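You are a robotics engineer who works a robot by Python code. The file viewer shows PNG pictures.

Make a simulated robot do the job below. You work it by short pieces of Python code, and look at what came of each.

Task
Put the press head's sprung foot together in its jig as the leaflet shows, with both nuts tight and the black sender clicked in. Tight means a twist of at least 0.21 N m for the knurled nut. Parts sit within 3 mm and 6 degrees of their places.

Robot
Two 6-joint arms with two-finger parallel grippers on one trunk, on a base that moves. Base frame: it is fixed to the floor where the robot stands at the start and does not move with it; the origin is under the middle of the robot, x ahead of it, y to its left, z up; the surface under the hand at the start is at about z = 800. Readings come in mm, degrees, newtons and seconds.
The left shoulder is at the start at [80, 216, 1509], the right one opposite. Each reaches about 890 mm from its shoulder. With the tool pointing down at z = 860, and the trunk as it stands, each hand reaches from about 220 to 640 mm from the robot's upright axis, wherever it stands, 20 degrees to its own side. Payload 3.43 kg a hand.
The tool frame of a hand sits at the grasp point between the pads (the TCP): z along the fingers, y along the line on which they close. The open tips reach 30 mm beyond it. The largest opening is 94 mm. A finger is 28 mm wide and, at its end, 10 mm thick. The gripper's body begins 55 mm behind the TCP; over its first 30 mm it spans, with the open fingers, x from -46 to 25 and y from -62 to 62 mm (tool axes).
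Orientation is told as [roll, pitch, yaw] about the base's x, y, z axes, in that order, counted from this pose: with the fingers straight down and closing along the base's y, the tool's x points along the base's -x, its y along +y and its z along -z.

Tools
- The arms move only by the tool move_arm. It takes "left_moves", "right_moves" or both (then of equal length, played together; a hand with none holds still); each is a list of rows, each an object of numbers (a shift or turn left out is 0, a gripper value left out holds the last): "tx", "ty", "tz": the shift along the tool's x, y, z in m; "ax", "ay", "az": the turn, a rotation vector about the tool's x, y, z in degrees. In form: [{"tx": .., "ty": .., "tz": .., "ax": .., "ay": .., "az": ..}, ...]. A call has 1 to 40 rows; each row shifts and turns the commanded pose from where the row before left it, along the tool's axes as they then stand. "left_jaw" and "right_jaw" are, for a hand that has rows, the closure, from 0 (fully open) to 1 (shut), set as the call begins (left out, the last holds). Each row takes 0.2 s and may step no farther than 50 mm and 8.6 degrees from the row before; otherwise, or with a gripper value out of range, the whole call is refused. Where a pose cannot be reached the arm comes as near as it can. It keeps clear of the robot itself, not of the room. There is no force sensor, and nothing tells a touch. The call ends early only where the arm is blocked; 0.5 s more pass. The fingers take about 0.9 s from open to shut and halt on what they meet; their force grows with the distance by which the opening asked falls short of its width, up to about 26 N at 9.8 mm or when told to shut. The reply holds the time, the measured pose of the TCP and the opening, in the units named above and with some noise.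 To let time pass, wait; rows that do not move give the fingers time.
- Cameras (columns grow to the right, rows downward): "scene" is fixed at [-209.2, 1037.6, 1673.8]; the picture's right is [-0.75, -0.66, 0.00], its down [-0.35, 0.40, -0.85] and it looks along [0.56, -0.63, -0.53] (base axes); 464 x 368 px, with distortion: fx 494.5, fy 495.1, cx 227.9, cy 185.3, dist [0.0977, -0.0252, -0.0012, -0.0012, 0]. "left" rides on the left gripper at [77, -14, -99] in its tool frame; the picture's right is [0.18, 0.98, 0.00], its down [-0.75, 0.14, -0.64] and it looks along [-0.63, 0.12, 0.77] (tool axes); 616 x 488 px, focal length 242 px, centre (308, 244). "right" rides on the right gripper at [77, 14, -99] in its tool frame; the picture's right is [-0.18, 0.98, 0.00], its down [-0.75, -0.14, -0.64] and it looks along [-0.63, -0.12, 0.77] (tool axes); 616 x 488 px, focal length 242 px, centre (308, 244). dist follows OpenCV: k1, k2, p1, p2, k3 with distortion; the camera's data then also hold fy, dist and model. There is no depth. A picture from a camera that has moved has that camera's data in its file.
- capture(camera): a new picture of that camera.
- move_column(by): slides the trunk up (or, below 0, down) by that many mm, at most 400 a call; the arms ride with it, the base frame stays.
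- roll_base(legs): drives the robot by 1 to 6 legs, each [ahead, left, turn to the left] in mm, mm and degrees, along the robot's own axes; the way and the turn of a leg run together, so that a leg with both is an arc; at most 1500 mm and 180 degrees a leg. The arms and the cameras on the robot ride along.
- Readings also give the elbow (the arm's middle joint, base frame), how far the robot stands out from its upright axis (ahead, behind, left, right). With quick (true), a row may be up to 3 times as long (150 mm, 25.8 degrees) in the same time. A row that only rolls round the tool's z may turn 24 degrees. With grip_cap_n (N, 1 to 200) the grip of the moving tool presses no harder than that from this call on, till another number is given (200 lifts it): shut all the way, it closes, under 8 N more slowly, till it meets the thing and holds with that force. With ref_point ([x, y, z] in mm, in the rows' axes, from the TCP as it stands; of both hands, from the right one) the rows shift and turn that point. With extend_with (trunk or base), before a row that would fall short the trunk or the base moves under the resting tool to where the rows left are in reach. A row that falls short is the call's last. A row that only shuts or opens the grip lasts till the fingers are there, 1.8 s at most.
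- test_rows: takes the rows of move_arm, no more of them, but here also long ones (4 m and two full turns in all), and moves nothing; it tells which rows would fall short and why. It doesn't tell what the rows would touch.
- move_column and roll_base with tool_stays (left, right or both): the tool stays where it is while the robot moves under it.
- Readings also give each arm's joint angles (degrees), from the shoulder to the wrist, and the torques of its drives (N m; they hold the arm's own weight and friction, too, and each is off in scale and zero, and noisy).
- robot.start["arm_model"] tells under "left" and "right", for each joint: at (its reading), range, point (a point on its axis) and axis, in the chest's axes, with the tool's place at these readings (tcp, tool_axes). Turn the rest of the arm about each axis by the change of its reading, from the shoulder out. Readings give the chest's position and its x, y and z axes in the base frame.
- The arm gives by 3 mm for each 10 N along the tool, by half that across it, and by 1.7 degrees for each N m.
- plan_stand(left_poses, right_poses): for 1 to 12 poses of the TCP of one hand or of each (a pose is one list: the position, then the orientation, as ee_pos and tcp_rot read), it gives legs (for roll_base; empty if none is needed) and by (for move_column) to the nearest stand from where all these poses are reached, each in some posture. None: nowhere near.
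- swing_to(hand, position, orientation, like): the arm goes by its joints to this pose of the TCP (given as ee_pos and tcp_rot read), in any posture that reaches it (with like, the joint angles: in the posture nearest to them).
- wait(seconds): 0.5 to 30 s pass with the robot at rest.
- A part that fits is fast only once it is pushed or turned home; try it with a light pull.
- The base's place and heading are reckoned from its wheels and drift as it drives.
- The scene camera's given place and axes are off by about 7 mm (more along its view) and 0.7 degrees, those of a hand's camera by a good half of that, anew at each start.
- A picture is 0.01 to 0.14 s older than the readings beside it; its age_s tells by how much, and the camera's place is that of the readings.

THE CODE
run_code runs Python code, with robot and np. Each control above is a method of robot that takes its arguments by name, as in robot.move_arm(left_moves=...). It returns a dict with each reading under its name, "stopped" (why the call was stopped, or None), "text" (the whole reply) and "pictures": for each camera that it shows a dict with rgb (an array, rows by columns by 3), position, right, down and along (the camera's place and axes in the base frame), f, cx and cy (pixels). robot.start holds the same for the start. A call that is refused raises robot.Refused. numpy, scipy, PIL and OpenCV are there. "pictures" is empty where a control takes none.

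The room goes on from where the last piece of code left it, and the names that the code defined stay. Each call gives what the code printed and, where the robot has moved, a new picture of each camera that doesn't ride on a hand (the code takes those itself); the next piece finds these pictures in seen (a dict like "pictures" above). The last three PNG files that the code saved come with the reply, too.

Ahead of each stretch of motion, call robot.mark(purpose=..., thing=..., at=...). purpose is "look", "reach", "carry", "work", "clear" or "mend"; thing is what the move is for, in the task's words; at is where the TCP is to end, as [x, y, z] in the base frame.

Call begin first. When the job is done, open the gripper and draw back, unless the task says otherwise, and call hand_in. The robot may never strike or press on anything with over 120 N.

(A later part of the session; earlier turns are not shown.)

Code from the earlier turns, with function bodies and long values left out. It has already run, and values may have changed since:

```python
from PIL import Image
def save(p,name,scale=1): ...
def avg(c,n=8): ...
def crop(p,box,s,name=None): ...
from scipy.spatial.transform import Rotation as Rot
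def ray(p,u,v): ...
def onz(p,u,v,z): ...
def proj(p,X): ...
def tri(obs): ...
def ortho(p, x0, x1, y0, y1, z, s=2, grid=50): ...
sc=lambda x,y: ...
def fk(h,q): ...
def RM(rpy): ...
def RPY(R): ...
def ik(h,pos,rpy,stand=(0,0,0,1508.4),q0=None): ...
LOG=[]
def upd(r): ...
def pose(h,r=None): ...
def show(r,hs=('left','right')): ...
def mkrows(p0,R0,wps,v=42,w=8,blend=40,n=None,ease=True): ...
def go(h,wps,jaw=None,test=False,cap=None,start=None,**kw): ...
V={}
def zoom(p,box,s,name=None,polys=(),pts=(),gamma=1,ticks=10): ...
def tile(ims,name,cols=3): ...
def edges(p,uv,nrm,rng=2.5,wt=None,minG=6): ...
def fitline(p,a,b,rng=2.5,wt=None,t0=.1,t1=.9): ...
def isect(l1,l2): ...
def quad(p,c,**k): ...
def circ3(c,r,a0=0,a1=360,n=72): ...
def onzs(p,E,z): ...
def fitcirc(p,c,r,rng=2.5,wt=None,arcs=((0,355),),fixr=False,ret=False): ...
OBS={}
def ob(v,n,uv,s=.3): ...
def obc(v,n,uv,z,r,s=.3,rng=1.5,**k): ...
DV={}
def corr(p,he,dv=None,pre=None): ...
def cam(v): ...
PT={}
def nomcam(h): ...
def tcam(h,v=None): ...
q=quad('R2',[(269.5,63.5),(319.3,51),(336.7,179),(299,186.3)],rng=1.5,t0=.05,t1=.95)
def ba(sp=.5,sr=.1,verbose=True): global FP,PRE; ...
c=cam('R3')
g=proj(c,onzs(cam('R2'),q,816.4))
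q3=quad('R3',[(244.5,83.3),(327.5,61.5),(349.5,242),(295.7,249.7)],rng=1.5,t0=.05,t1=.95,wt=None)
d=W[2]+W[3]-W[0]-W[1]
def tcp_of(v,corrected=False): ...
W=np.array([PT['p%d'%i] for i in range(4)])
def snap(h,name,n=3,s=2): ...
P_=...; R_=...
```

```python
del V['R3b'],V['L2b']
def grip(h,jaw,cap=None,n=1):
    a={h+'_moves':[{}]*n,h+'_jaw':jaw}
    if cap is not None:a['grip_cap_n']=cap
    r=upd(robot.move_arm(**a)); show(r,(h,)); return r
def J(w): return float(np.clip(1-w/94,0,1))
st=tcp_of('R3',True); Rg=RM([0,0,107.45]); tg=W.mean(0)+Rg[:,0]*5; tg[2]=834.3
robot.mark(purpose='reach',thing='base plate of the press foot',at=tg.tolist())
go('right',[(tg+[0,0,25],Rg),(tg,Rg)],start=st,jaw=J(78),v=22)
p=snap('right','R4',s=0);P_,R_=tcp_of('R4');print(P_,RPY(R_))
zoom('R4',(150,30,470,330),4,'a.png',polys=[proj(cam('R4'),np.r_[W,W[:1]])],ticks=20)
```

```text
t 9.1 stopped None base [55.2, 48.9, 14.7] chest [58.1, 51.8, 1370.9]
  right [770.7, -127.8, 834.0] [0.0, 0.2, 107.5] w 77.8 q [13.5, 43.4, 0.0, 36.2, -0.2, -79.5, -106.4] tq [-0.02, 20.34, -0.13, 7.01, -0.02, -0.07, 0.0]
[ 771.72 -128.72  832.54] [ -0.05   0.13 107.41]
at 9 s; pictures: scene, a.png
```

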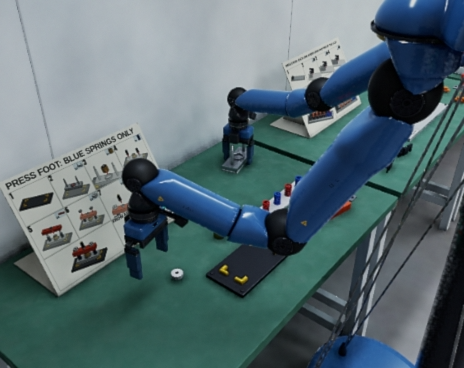

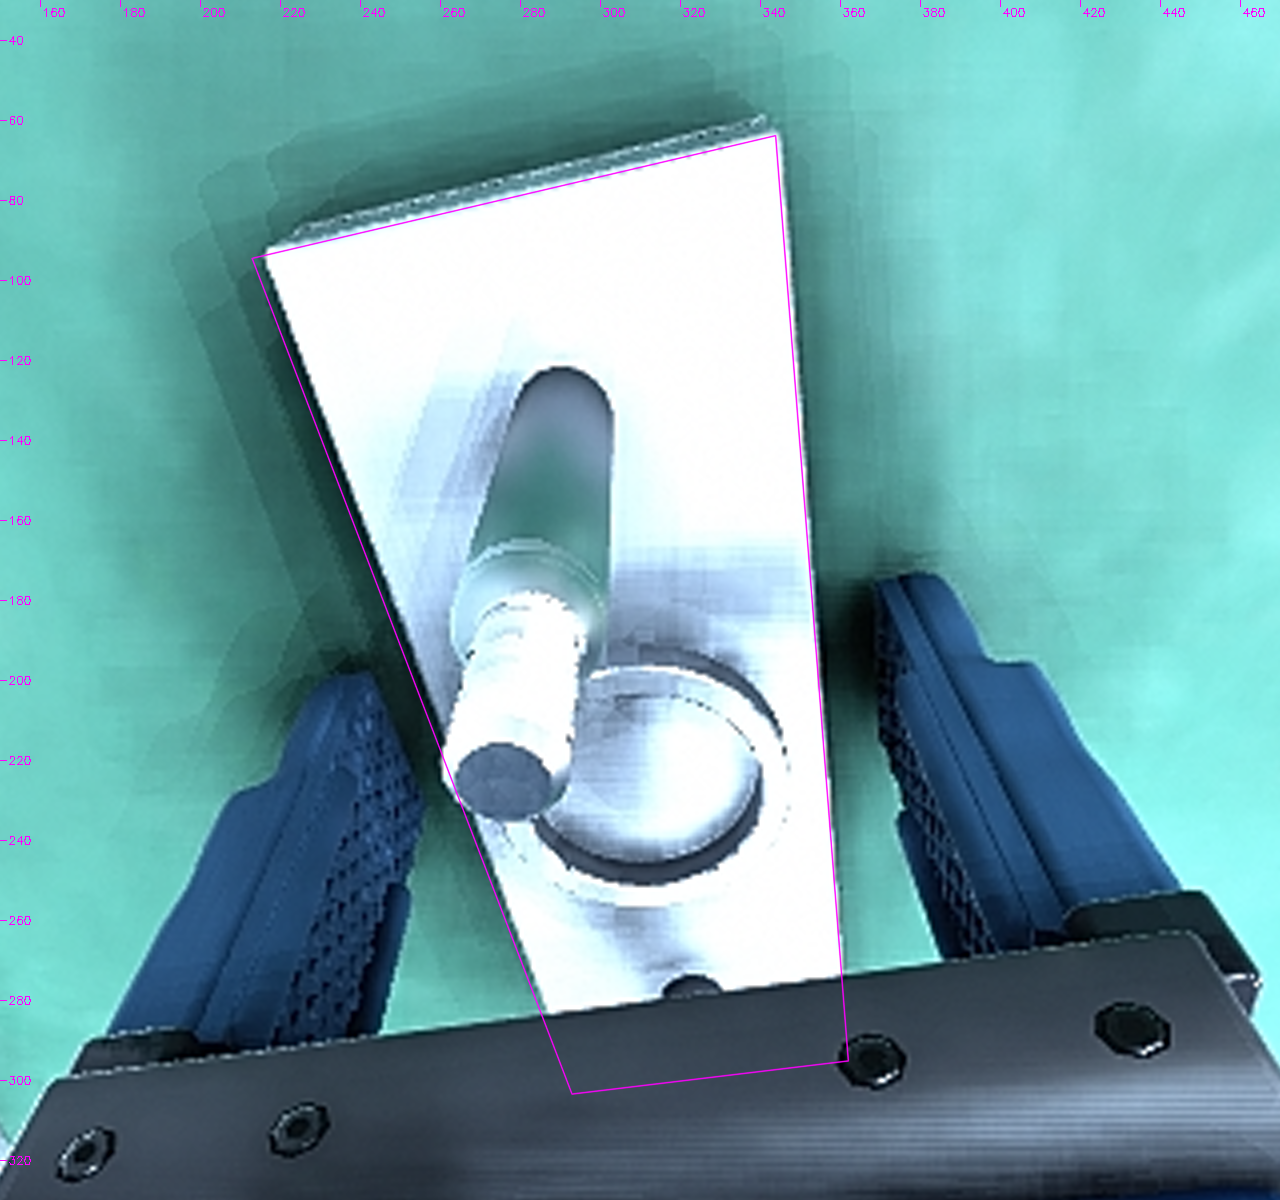

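```python
p=V['R4'];e=fitline(p,(216,93),(344.7,63.3),rng=1.5);l=fitline(p,(216,93),(287,283),rng=1.5,t1=.6);rr=fitline(p,(344.7,63.3),(360.5,274),rng=1.5)
a,b=isect(e,l),isect(e,rr);print(a,b);ob('R4','p0',a,.5);ob('R4','p1',b,.5)
obc('R4','tip0',(276,225.3),892,2.6)
# the reading itself is a second, independent sample of each view's pose: average it in
def fuse(v):
    p=V[v];h=p['hand'];P1,R1=tcp_of(v);P2,R2=pose(h,p['read']);n=nomcam(h)
    Pm=(P1+P2)/2;Rm=Rot.from_matrix([R1,R2]).mean().as_matrix()
    p['raw']=(P1,R1);p.update(position=Pm+Rm@n['position'],right=Rm@n['right'],down=Rm@n['down'],along=Rm@n['along'])
for v in ['R2','R4','R1','L1']: fuse(v)
ba(sp=.7,sr=.1)
W=np.array([PT['p%d'%i] for i in range(4)]);print(W.mean(0),np.linalg.norm(W-np.roll(W,1,0),axis=1))
P_,R_=tcp_of('R4',True);print(P_,RPY(R_));print((W-P_)@R_,(W.mean(0)-P_)@R_,(PT['tip0']-P_)@R_,PT['tip0'],PT['c_nr'])
r=grip('right',1.0)
snap('right','R5',s=0);print(tcp_of('R5')[0])
zoom('R5',(150,30,470,330),4,'a.png',ticks=20)
```

```text
[215.2   92.56] [344.97  62.25]
R4 tip0 [275.86 226.15] c [ 784.88 -176.48  892.  ] r 2.80 e 0.09
cost 31.5 dof 85
HE L [-2.1  -3.51  0.05  0.15  0.22  0.33] [0.5  0.7  0.94 0.23 0.17 0.12]
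HE R [-0.29  1.17 -5.33 -0.27  0.08  0.34] [0.37 0.6  0.96 0.17 0.11 0.12]
pre [ 1.24  0.19 -0.04] fp [-0.41 -0.08  0.07] fing 0.29 0.3
L0 [-0.17  0.01 -0.13  0.01  0.03 -0.  ] rms 0.18 []
L1 [ 0.35  0.22 -0.02  0.03 -0.04  0.01] rms 0.06 []
L2 [-0.35 -0.17 -0.09 -0.01  0.03 -0.01] rms 0.04 []
R0 [ 0.23  0.   -0.27 -0.01 -0.02 -0.03] rms 0.15 []
R1 [-0.    0.26  0.32  0.02 -0.    0.02] rms 0.12 []
R2 [ 0.45  0.36 -0.13  0.04 -0.06 -0.03] rms 0.13 []
R3 [-1.29 -0.85 -0.05 -0.04  0.1   0.06] rms 0.22 []
R4 [ 0.78  0.16  0.35  0.   -0.01 -0.  ] rms 0.04 []
[ 769.94 -124.38  816.72] [148.98  55.55 149.01  55.79]
[ 772.02 -128.09  833.63] [ -0.04   0.16 107.45]
[[ 70.25 -27.09  17.13]
 [ 70.32  28.46  17.09]
 [-78.68  28.98  16.67]
 [-78.73 -26.81  16.68]] [-4.21  0.89 16.89] [ 46.93   0.51 -55.59] [ 785.53 -172.88  889.35] [ 484.36 -156.4   803.13]
t 11.0 stopped None base [55.2, 48.9, 14.7] chest [58.2, 51.7, 1370.9]
  right [770.7, -126.5, 833.4] [0.1, 0.2, 107.5] w 55.7 q [13.5, 43.4, 0.0, 36.2, -0.2, -79.5, -106.4] tq [0.45, 22.38, 0.14, 8.53, 0.06, 0.2, 0.05]
[ 771.38 -128.36  832.03]
at 11 s; pictures: scene, a.png
```

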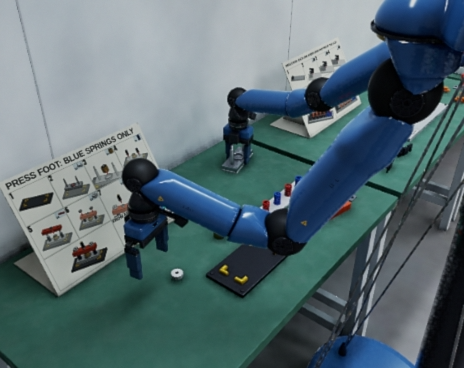

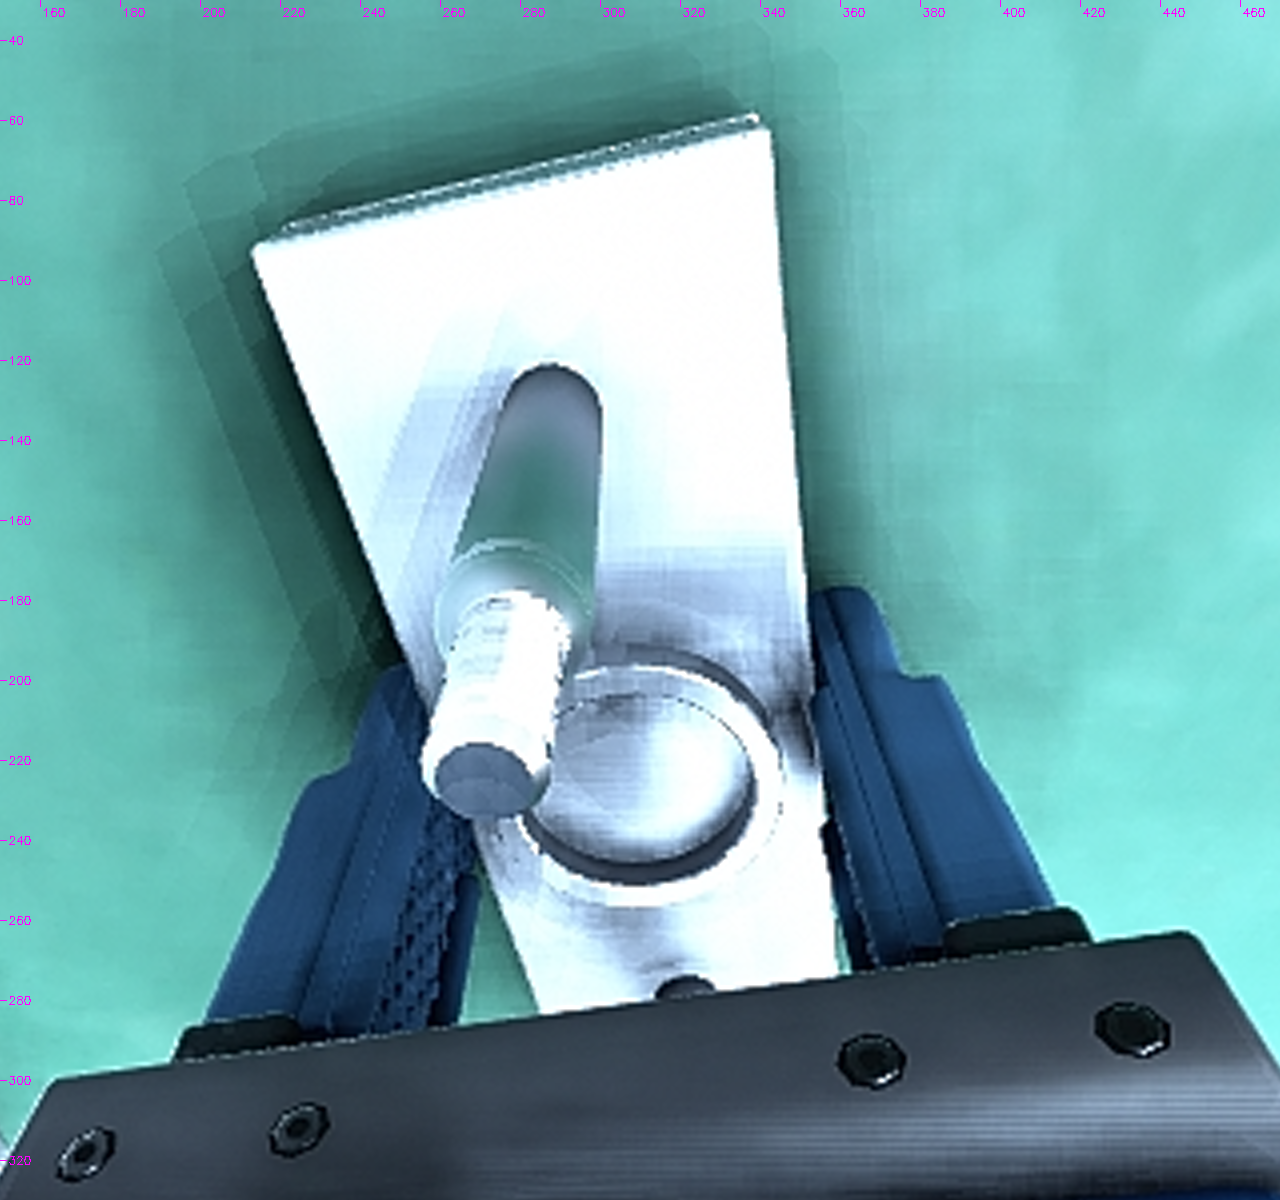

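```python
fuse('R5')
Image.fromarray(ortho(cam('R1'),340,470,140,380,812,5,grid=10)).save('a.png')
Image.fromarray(ortho(cam('L0'),400,470,260,400,812,7,grid=10)).save('b.png')
zoom('R1',(410,0,616,95),6,'c.png')
print(PT['j_fr'])
```

```text
[449.37 167.97 812.58]
at 11 s; pictures: a.png, b.png, c.png
```

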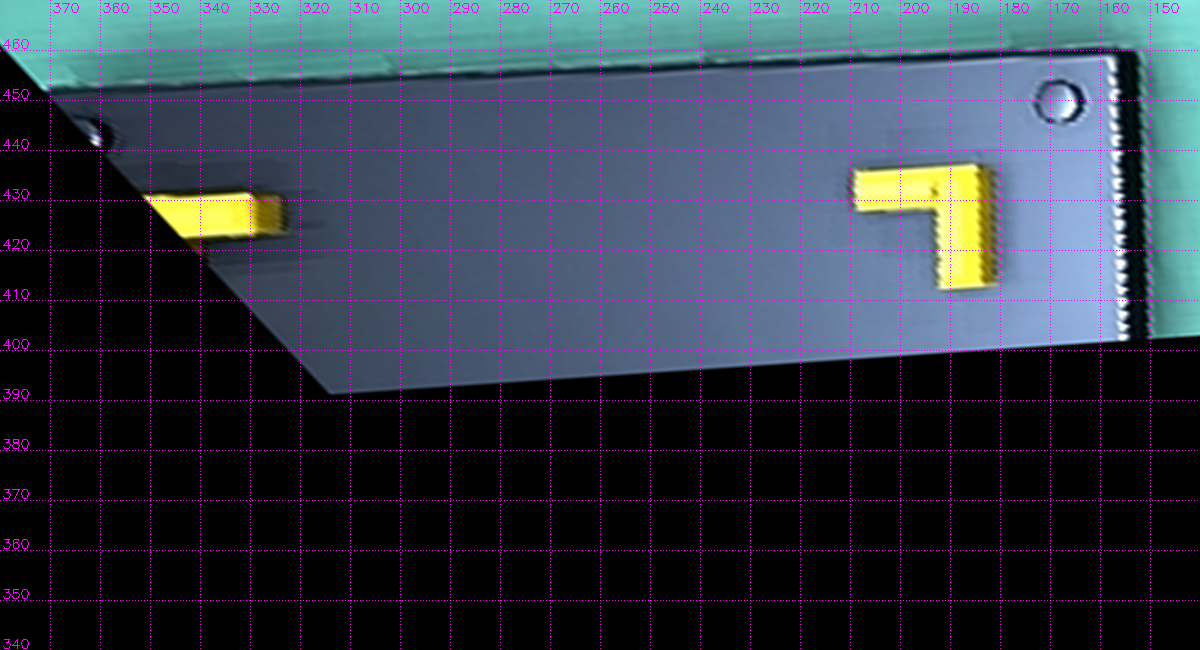

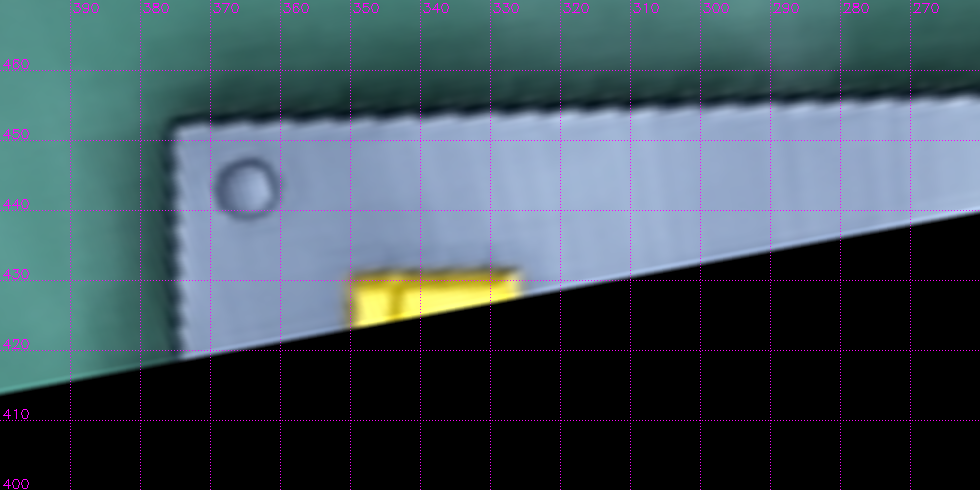

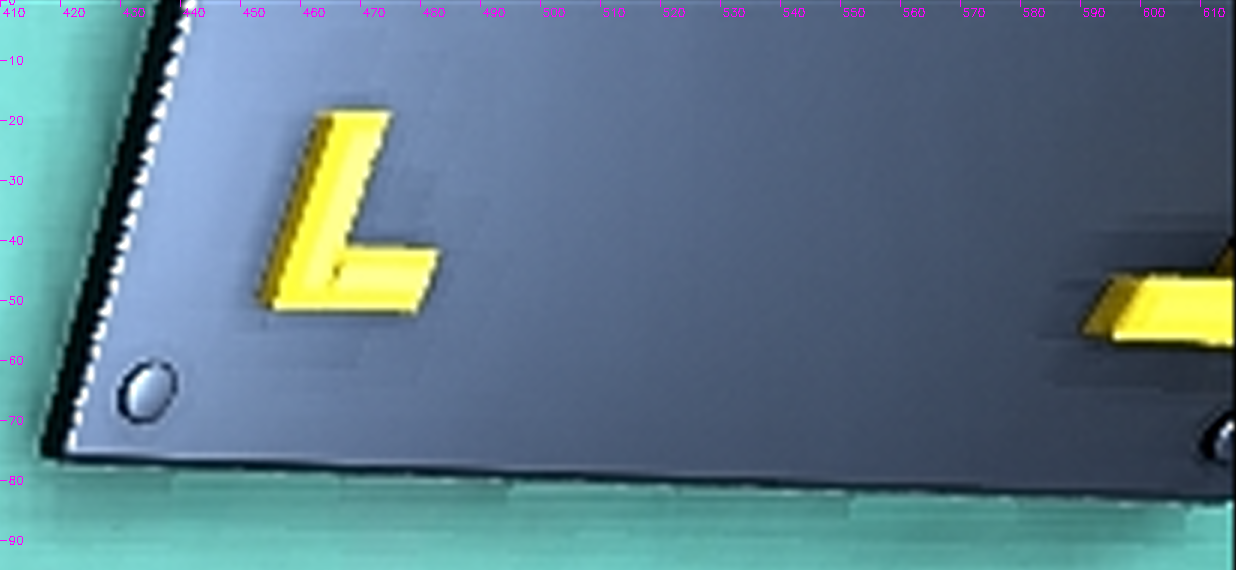

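```python
STAND=lambda t:(58,51.7,14.6,t)
for t in (1480,1500):
    for h,p_,y in [('right',[397,260,843],92),('right',[395,316,870],92),('right',[397,265,985],92),('right',[511,-120,845],60),('right',[450,-235,833],0),('right',[373,-185,960],0),('left',[539,229,835],0),('left',[397,265,930],0),('left',[395,316,940],0),('left',[507,425,833],0)]:
        q_,e=ik(h,p_,[0,0,y],STAND(t));print(t,h,p_,y,q_[[0,1,3,5,6]].round(0),e)
JC=np.array([396.9,264.7]);Rj=RM([0,0,91.86])
tg=np.r_[JC,0]+Rj[:,0]*4.5;tg[2]=875
robot.mark(purpose='carry',thing='base plate of the press foot',at=tg.tolist())
r=upd(robot.move_column(by=110));show(r)
snap('right','R6',s=0);print(tcp_of('R6')[0],RPY(tcp_of('R6')[1]))
zoom('R6',(150,30,470,330),4,'a.png',ticks=20)
go('right',[([420,235,930],[0,0,93]),(tg,Rj)],test=True)
```

```text
1480 right [397, 260, 843] 92 [-48.  17.  62. -79. -30.] 0.0
1480 right [395, 316, 870] 92 [-51.  26.  53. -79. -26.] 0.0
1480 right [397, 265, 985] 92 [ -48.   16.   89. -105.  -29.] 0.0
1480 right [511, -120, 845] 60 [ 12.  -4.  89. -85. -57.] 0.0
1480 right [450, -235, 833] 0 [ 35. -11.  93. -82. -21.] 0.0
1480 right [373, -185, 960] 0 [  29.  -27.  128. -101.  -15.] 0.0
1480 left [539, 229, 835] 0 [-21.  21.  55. -76.   6.] 0.0
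1480 left [397, 265, 930] 0 [ -17.   -6.  106. -100.    3.] 0.0
1480 left [395, 316, 940] 0 [  -8.   -6.  108. -102.   -6.] 0.0
1480 left [507, 425, 833] 0 [  4.  18.  58. -76. -19.] 0.0
1500 right [397, 260, 843] 92 [-48.  19.  56. -74. -30.] 0.0
1500 right [395, 316, 870] 92 [-51.  28.  46. -74. -26.] 0.0
1500 right [397, 265, 985] 92 [ -48.   16.   86. -102.  -29.] 0.0
1500 right [511, -120, 845] 60 [ 12.  -4.  85. -81. -57.] 0.0
1500 right [450, -235, 833] 0 [ 35. -10.  89. -79. -21.] 0.0
1500 right [373, -185, 960] 0 [ 29. -27. 124. -98. -15.] 0.0
1500 left [539, 229, 835] 0 [-21.  23.  48. -71.   6.] 0.0
1500 left [397, 265, 930] 0 [-17.  -6. 103. -96.   3.] 0.0
1500 left [395, 316, 940] 0 [ -8.  -6. 105. -98.  -6.] 0.0
1500 left [507, 425, 833] 0 [  4.  20.  51. -72. -19.] 0.0
t 12.9 stopped None base [55.2, 48.9, 14.7] chest [59.5, 50.9, 1478.1]
  left [500.8, 509.8, 1048.0] [-0.1, 0.1, 14.6] w 94.0 q [14.2, 22.6, 0.0, 91.4, 0.0, -114.0, -14.2] tq [-0.74, 10.08, 0.33, 5.86, -0.1, -0.11, 0.16]
  right [771.8, -128.9, 943.7] [0.1, 0.2, 107.5] w 55.7 q [13.5, 43.1, 0.0, 37.2, -0.2, -80.3, -106.4] tq [0.71, 24.55, -0.06, 8.47, -0.02, 0.11, -0.05]
[ 772.5  -128.09  942.73] [  0.13   0.18 107.38]
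every row is in reach
at 13 s; pictures: scene, a.png
```

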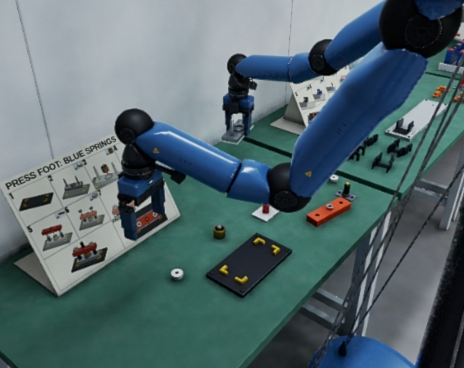

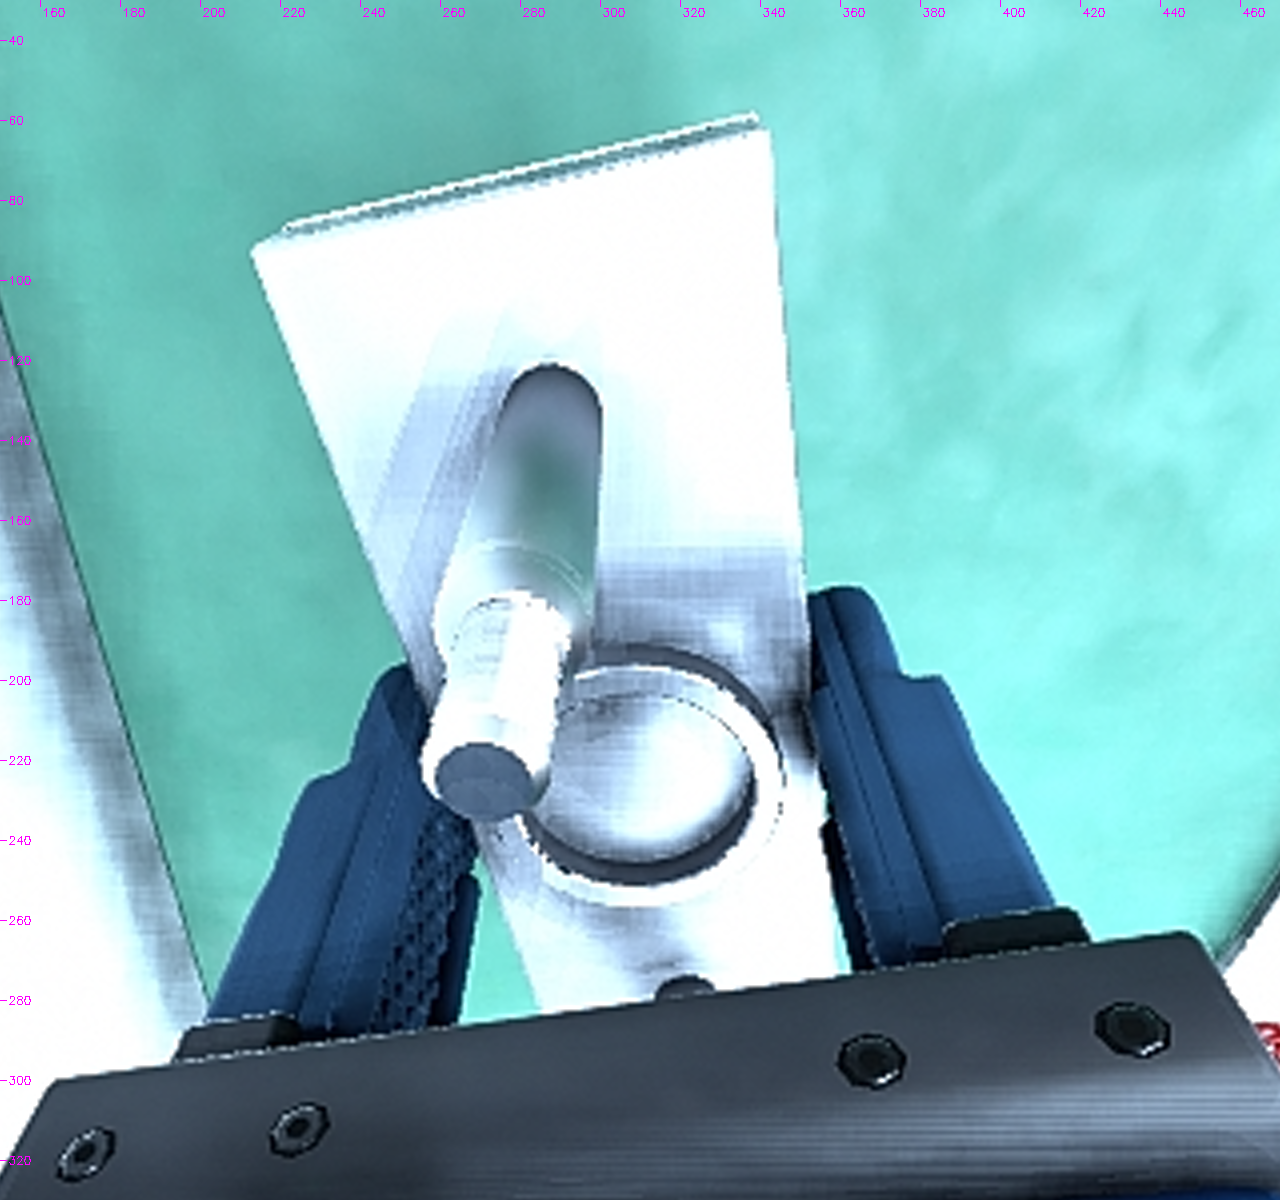

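```python
def cur(h,v=None):
    # best guess of the present pose: reading and camera pose averaged
    p=robot.capture(camera=h)['pictures'][h];p['hand']=h;V['_']=p;P1,R1=tcp_of('_');P2,R2=pose(h);del V['_']
    return (P1+P2)/2,Rot.from_matrix([R1,R2]).mean().as_matrix()
robot.mark(purpose='carry',thing='base plate of the press foot',at=tg.tolist())
go('right',[([410,245,925],[0,0,92.5]),(tg,Rj)],start=cur('right'),v=36)
snap('right','R7',s=0);fuse('R7');print(V['R7']['raw'][0],RPY(V['R7']['raw'][1]))
save(V['R7'],'a.png',2)
```

```text
t 17.6 stopped None base [55.2, 48.9, 14.7] chest [57.9, 50.5, 1478.7]
  right [396.4, 260.1, 876.3] [0.1, 0.0, 92.0] w 55.7 q [-47.8, 15.8, 0.0, 70.2, 0.2, -86.0, -29.6] tq [0.23, 15.92, -0.02, 9.17, -0.05, -0.08, 0.0]
[395.79 259.53 874.83] [ 0.12 -0.12 91.92]
at 18 s; pictures: scene, a.png
```

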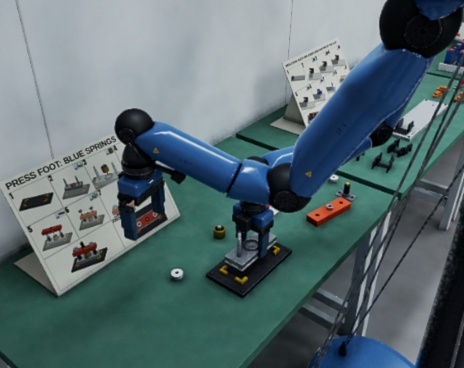

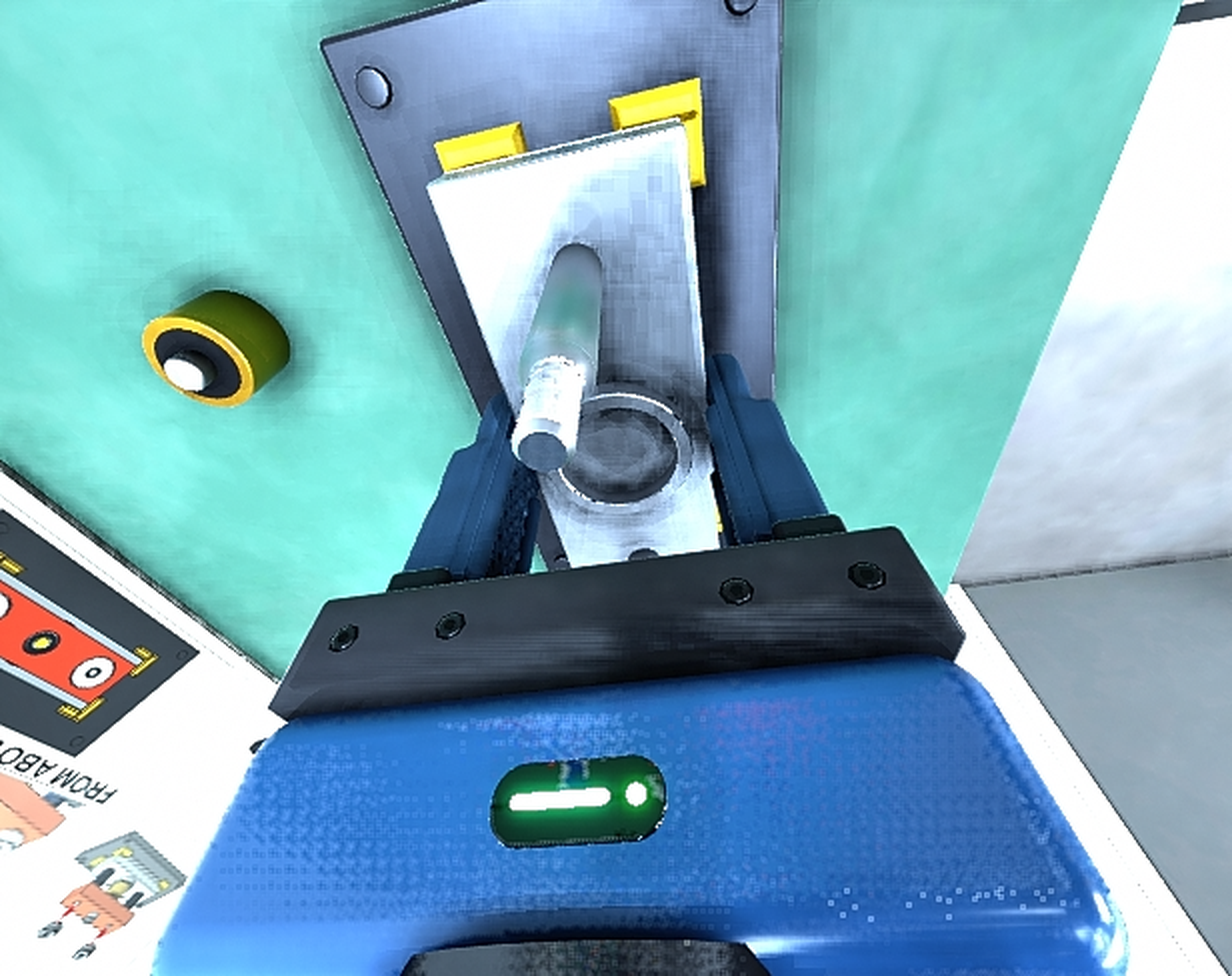

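```python
obc('R7','j_fr',(186.5,43.5),812,4.5,s=.4)
obc('R1','j_fr',(434.6,65),812,4.5,s=.4);obc('R0','j_fr',(580,77.7),812,4.5,s=.5)
obc('R7','cell',(91.3,187),831,5.7,s=.5)
ob('R7','j_fl',(279.5,281),1.2)
ba(sp=.7,sr=.1,verbose=2)
zoom('R7',(150,0,400,130),5,'a.png')
Image.fromarray(ortho(cam('R7'),325,470,145,240,818,8,grid=10)).save('b.png')
```

```text
R7 j_fr [185.21  43.64] c [448.09 171.21 812.  ] r 4.12 e 0.14
R1 j_fr [435.34  65.66] c [449.85 169.24 812.  ] r 4.19 e 0.18
R0 j_fr [579.86  77.66] c [449.5  168.33 812.  ] r 4.11 e 0.21
R7 cell [ 91.85 187.15] c [537.11 231.75 831.  ] r 5.87 e 0.13
cost 36.6 dof 90
HE L [-2.24 -3.65 -0.36  0.09  0.26  0.4 ] [0.49 0.67 0.91 0.22 0.16 0.12]
HE R [-0.31  1.3  -5.9  -0.24  0.08  0.37] [0.33 0.59 0.91 0.16 0.1  0.1 ]
pre [ 0.88  0.06 -0.02] fp [-0.36  0.06  0.09] fing 0.3 0.34
L0 [-0.15  0.12 -0.09  0.    0.02 -0.01] rms 0.18 []
L1 [ 0.27  0.27 -0.12  0.05 -0.03  0.01] rms 0.08 []
L2 [-0.42  0.07 -0.16  0.01  0.04 -0.01] rms 0.05 []
R0 [ 0.2  -0.12 -0.21 -0.   -0.02 -0.02] rms 0.15 []
R1 [-0.16  0.49  0.4   0.03  0.01  0.05] rms 0.14 []
R2 [ 0.43  0.43 -0.04  0.05 -0.06 -0.03] rms 0.13 []
R3 [-1.35 -0.79 -0.12 -0.04  0.1   0.06] rms 0.19 []
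R4 [ 0.72  0.18  0.23  0.   -0.01 -0.  ] rms 0.03 []
R7 [ 0.46 -0.66  0.11 -0.03 -0.03 -0.05] rms 0.22 []
c_nr [ 483.75 -156.44  803.09] [0.75 0.72 1.02] 3
c_nl [474.91  93.94 803.1 ] [0.56 0.65 1.02] 3
c_fl [530.71  95.36 803.12] [0.62 0.66 1.02] 3
c_fr [ 540.59 -154.31  803.09] [0.76 0.68 1.01] 4
b2 [ 511.02 -120.12  840.96] [0.64 0.62 0.99] 3
r2 [508.75 -60.37 840.8 ] [0.58 0.58 0.99] 3
b1 [506.54  -0.44 840.93] [0.54 0.57 1.  ] 3
r1 [504.24  59.4  840.79] [0.51 0.57 0.99] 3
hR [ 352.26 -115.09  819.13] [0.76 0.73 1.22] 2
hL [370.27 -12.91 819.1 ] [0.66 0.72 1.21] 2
nutR [ 449.44 -234.86  813.59] [0.83 1.05 1.29] 2
nutL [506.64 425.49 813.6 ] [0.78 0.62 1.3 ] 3
cell [537.84 230.39 831.39] [0.63 0.6  1.08] 5
j_fr [449.17 169.97 811.05] [0.56 0.61 1.22] 3
j_fl [442.6  365.29 810.87] [0.81 0.99 2.35] 2
p0 [ 819.06 -187.28  816.58] [0.59 0.63 1.3 ] 3
p1 [ 765.89 -204.04  816.58] [0.52 0.61 1.31] 3
p2 [720.66 -61.68 816.57] [0.55 0.8  1.3 ] 3
p3 [774.01 -44.91 816.6 ] [0.54 0.86 1.3 ] 3
tip0 [ 785.52 -173.13  889.69] [0.48 0.74 1.35] 3
at 18 s; pictures: a.png, b.png
```

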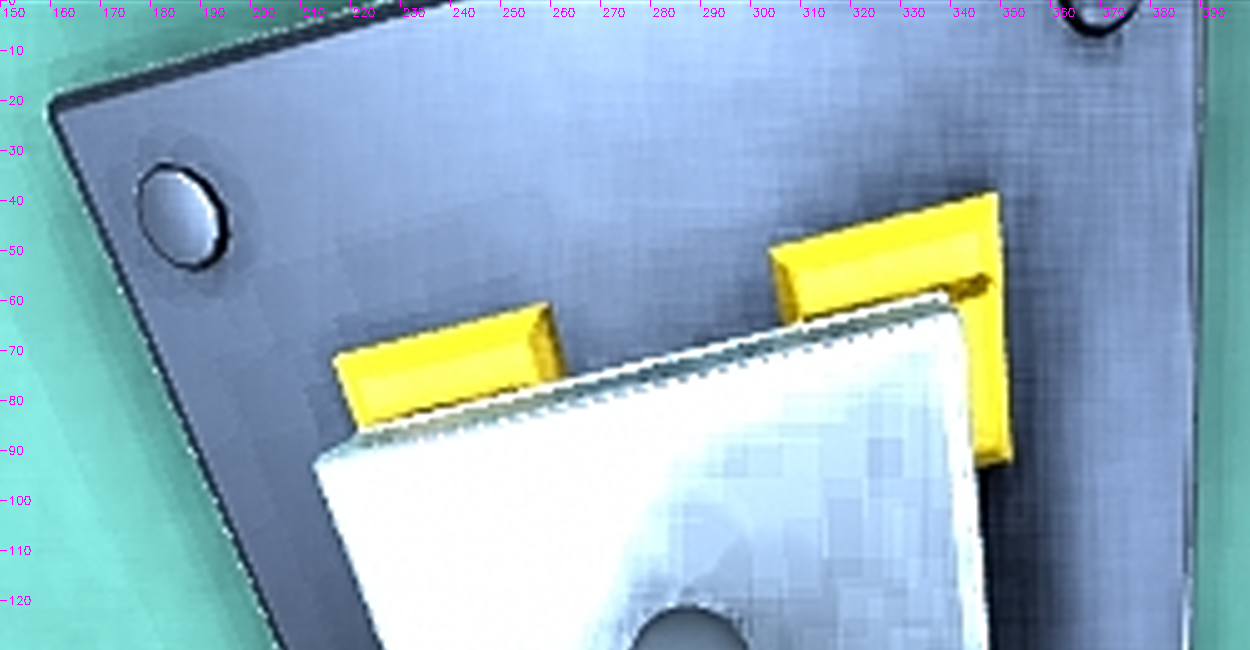

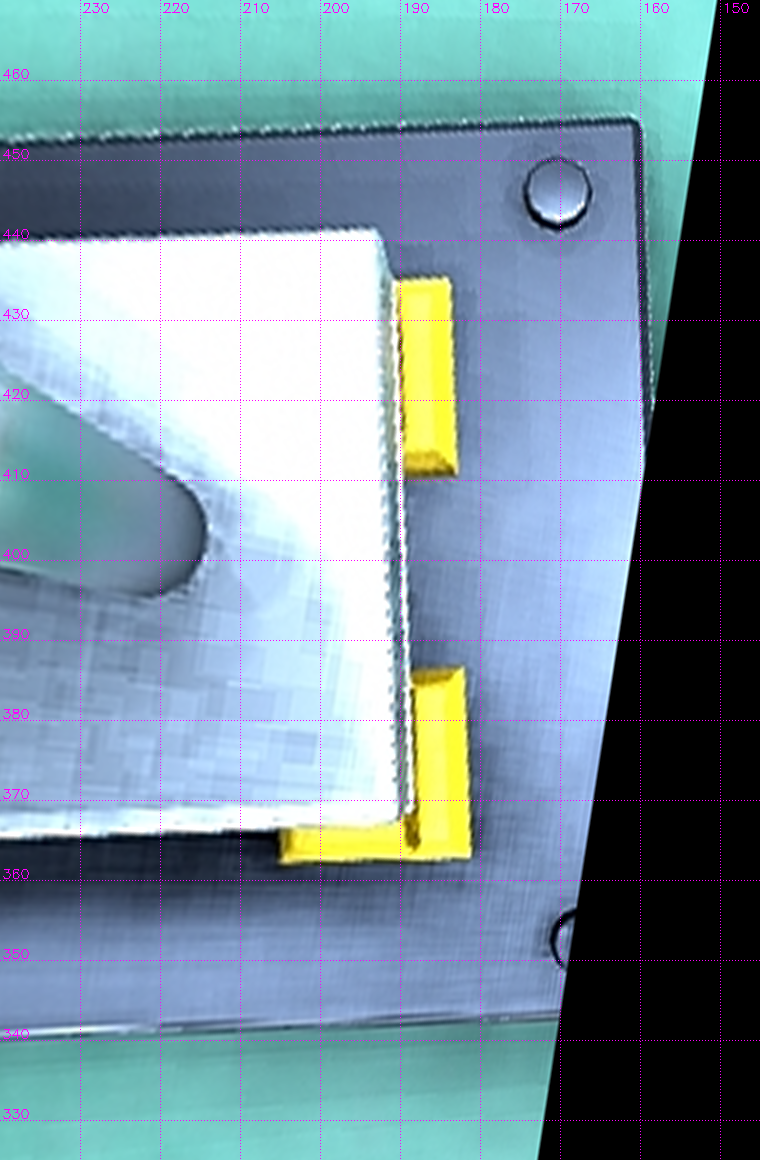

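```python
c=cam('R7')
print('bracket corners',tri([(cam('R1'),455.3,51.6),(c,216.5,70.9)]),tri([(cam('R1'),465.3,18.4),(c,259.7,60.3)]))
for z in (810,):
    l1=onzs(c,fitline(c,(162,26),(235,198),rng=2),z);l2=onzs(c,fitline(c,(390.7,5),(388.5,195),rng=2),z);print(l1,l2)
    for l in(l1,l2):d=l[1]-l[0];print(np.degrees(np.arctan2(d[1],d[0])),l[0][0]+d[0]/d[1]*(267-l[0][1]))
for z in (816,818,820):
    B=onzs(c,[(216.5,70.9),(349.5,38.3),(259.7,60.3),(303.7,49.5),(352.4,92.6)],z);print(z,B[:,:2].round(1).tolist(),B[:2].mean(0),np.linalg.norm(B[0]-B[1]))
print(fitcirc(c,[351,166.8,811],4.15,arcs=((0,180),),fixr=True), 'screw mid',(PT['j_fr']+PT['j_fl'])/2)
t=tcam('right','R7');p=V['R6']
e=fitline(p,(213,91.5),(342.3,62),rng=1.2);l=fitline(V['R5'],(213,91.5),(254,200),rng=1.5);rr=fitline(V['R5'],(342.3,62),(351,175),rng=1.5)
a,b=isect(e,l),isect(e,rr)
P4,R4=tcp_of('R4',True);W=np.array([PT['p%d'%i] for i in range(4)]);zt=((W.mean(0)-P4)@R4)[2]
print(zt,onzs(t,[a,b,l[1],rr[1]],zt),np.linalg.norm(W-np.roll(W,1,0),axis=1))
print(fitcirc(t,[46.9,0,-55.6],2.8,rng=1.5))
P_,R_=tcp_of('R7',True);print(P_,RPY(R_))
```

```text
bracket corners (array([436.42, 183.92, 814.61]), [0.3, 0.3]) (array([411.76, 183.13, 812.42]), [0.3, 0.3])
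[[458.79 161.5  810.  ]
 [454.94 263.99 810.  ]] [[341.04 171.63 810.  ]
 [337.06 280.26 810.  ]]
92.15567262817034 454.823235157555
92.10142939149766 337.54317216460566
816 [[435.8, 183.7], [362.5, 181.2], [410.9, 182.9], [386.7, 182.0], [361.9, 205.7]] [399.13 182.47 816.  ] 73.29154024284685
818 [[435.1, 183.7], [362.8, 181.2], [410.6, 182.8], [386.6, 182.0], [362.2, 205.3]] [398.95 182.42 818.  ] 72.39819192671342
820 [[434.5, 183.6], [363.0, 181.2], [410.3, 182.8], [386.6, 181.9], [362.5, 205.0]] [398.78 182.38 820.  ] 71.50484361057998
(array([350.12, 166.23, 811.  ]), 4.15, 0.11376894452244368) screw mid [445.89 267.63 810.96]
16.91463072941033 [[ 71.13 -28.31  16.91]
 [ 71.04  27.47  16.91]
 [ 17.46 -28.22  16.91]
 [ 22.15  27.47  16.91]] [149.32  55.75 149.38  55.92]
(array([ 47.1 ,  -0.63, -55.6 ]), np.float64(2.9959242253193623), 0.11955400485065293)
[396.66 259.1  875.64] [ 0.08 -0.03 91.91]
at 18 s; pictures: none, as the robot has not moved
```

```python
JC=np.array([396.2,265.8]);Rj=RM([0,0,92.05])
tg=np.r_[JC,843.0]+Rj[:,0]*3.8+Rj[:,1]*.4
robot.mark(purpose='carry',thing='base plate of the press foot',at=tg.tolist())
go('right',[(tg+[0,0,18],Rj),(tg,Rj)],start=(P_,R_),v=7,blend=5)
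snap('right','R8',s=0);fuse('R8');print(V['R8']['raw'][0],RPY(V['R8']['raw'][1]))
zoom('R8',(130,0,450,300),4,'a.png',ticks=20)
crop(avg('scene',4),(195,215,305,305),10,'b.png')
```

```text
t 19.3 stopped None base [55.3, 48.9, 14.7] chest [57.7, 50.3, 1478.8]
  right [394.5, 263.5, 844.8] [0.1, 0.1, 92.1] w 55.7 q [-48.2, 17.8, 0.0, 61.6, 0.0, -79.6, -29.2] tq [-0.02, 14.21, -0.43, 6.88, 0.15, -0.05, 0.03]
[395.36 262.49 843.89] [ 0.07  0.15 91.94]
at 19 s; pictures: scene, a.png, b.png
```

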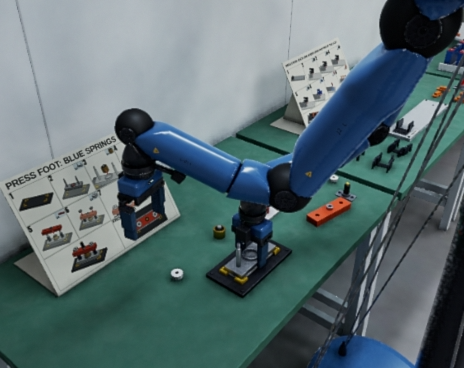

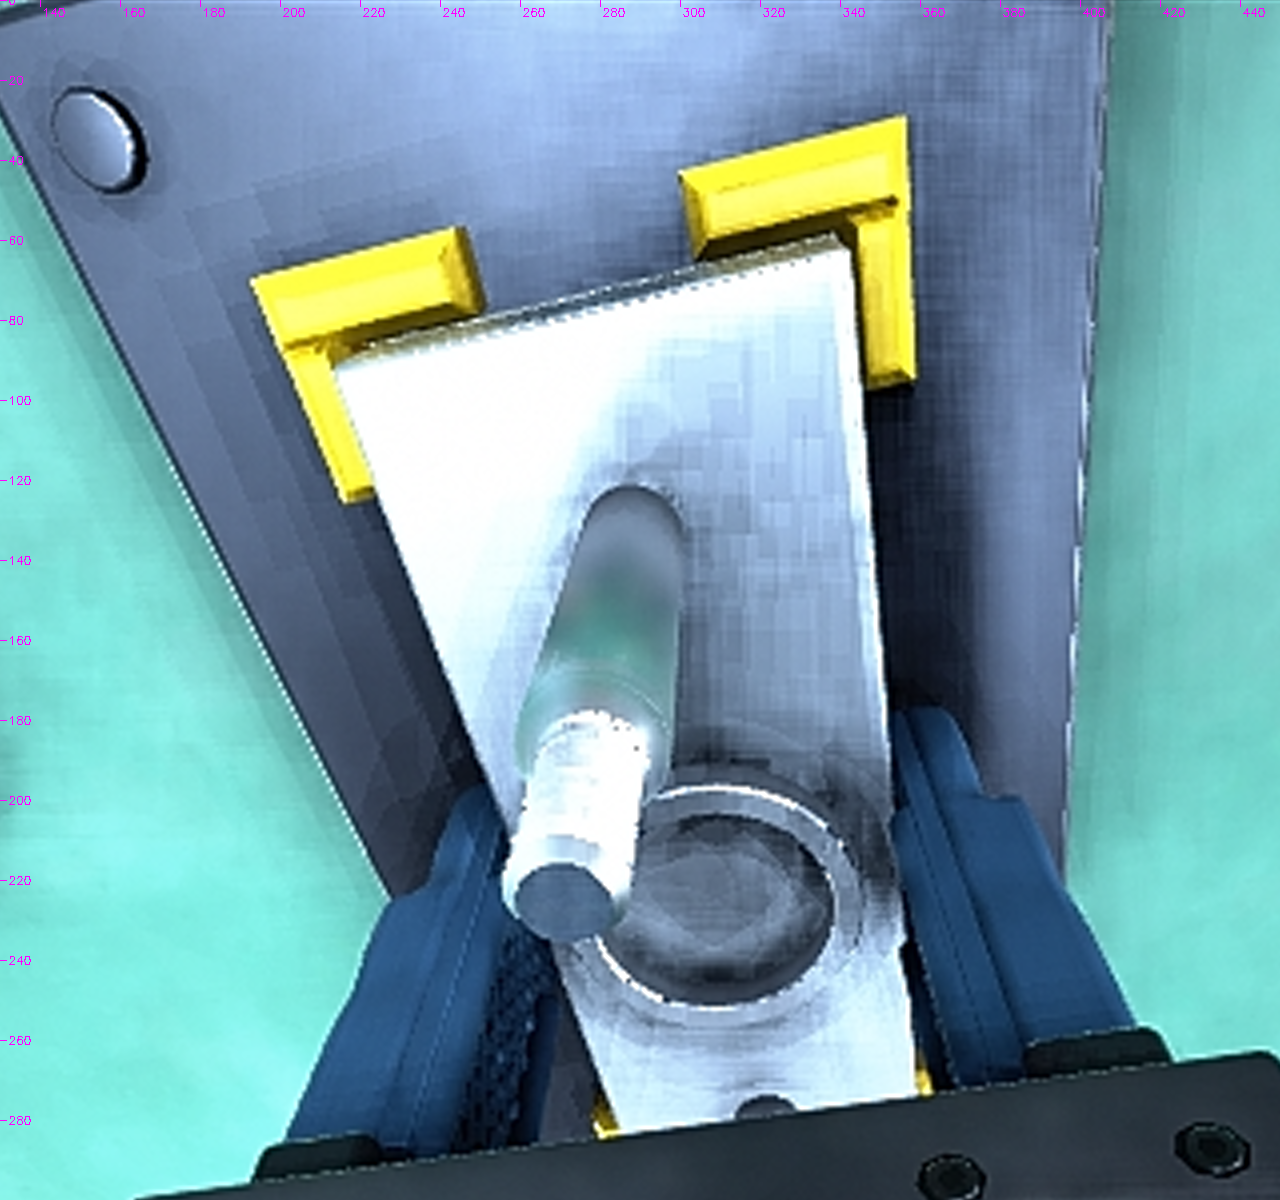

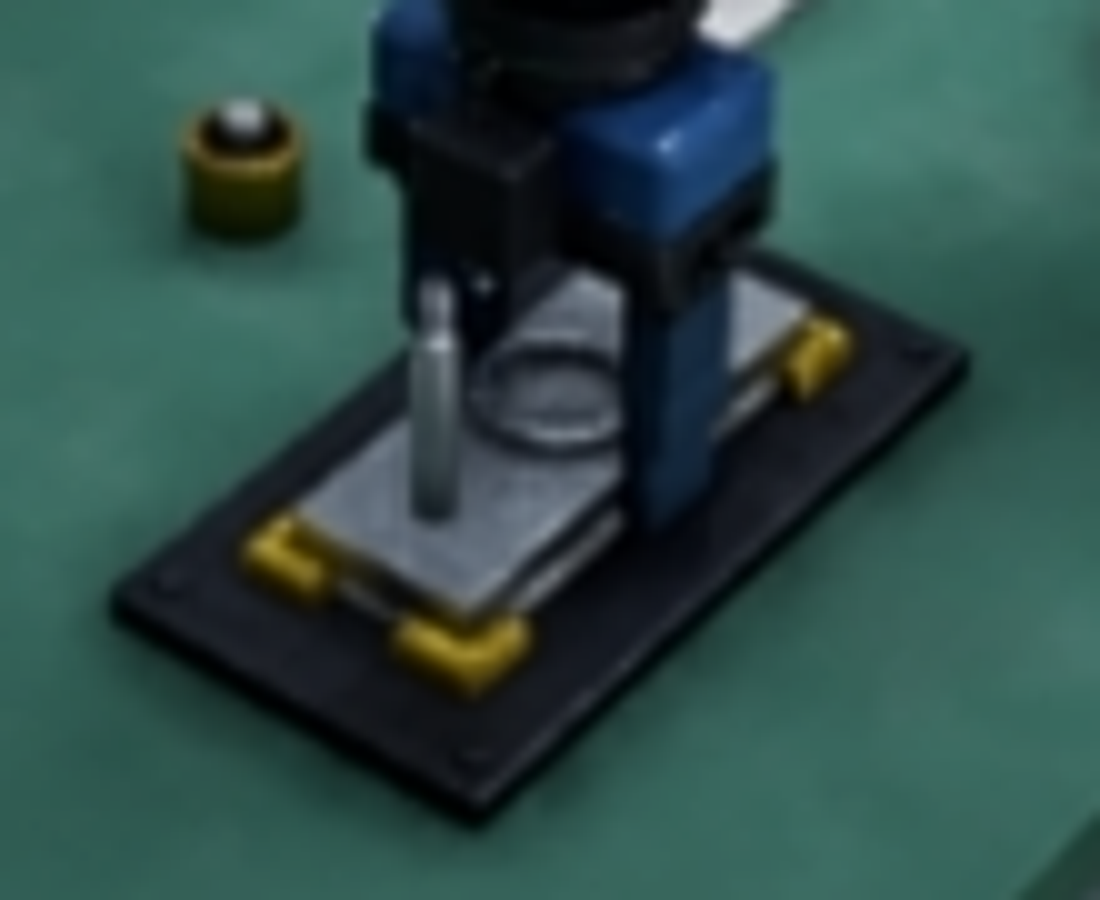

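```python
st=cur('right')
robot.mark(purpose='clear',thing='base plate of the press foot',at=[398,255,950])
rows=[{},{},{}]+mkrows(*st,[(st[0]+[0,0,60],Rj),([400,250,950],Rj)],v=35)
r=upd(robot.move_arm(right_moves=rows,right_jaw=J(76)));show(r,('right',))
snap('right','R9',s=0);fuse('R9');print(V['R9']['raw'][0],RPY(V['R9']['raw'][1]))
zoom('R9',(180,20,420,300),4,'a.png',ticks=20);save(V['R9'],'b.png',2)
```

```text
t 22.2 stopped None base [55.2, 48.9, 14.7] chest [57.5, 50.4, 1478.8]
  right [401.8, 248.9, 949.8] [-0.2, 0.0, 92.0] w 76.1 q [-46.8, 13.6, 0.0, 86.3, -0.2, -99.8, -30.7] tq [-0.31, 13.89, -0.09, 7.15, -0.14, -0.08, 0.15]
[401.03 248.59 949.18] [-0.18 -0.03 91.9 ]
at 22 s; pictures: scene, a.png, b.png
```

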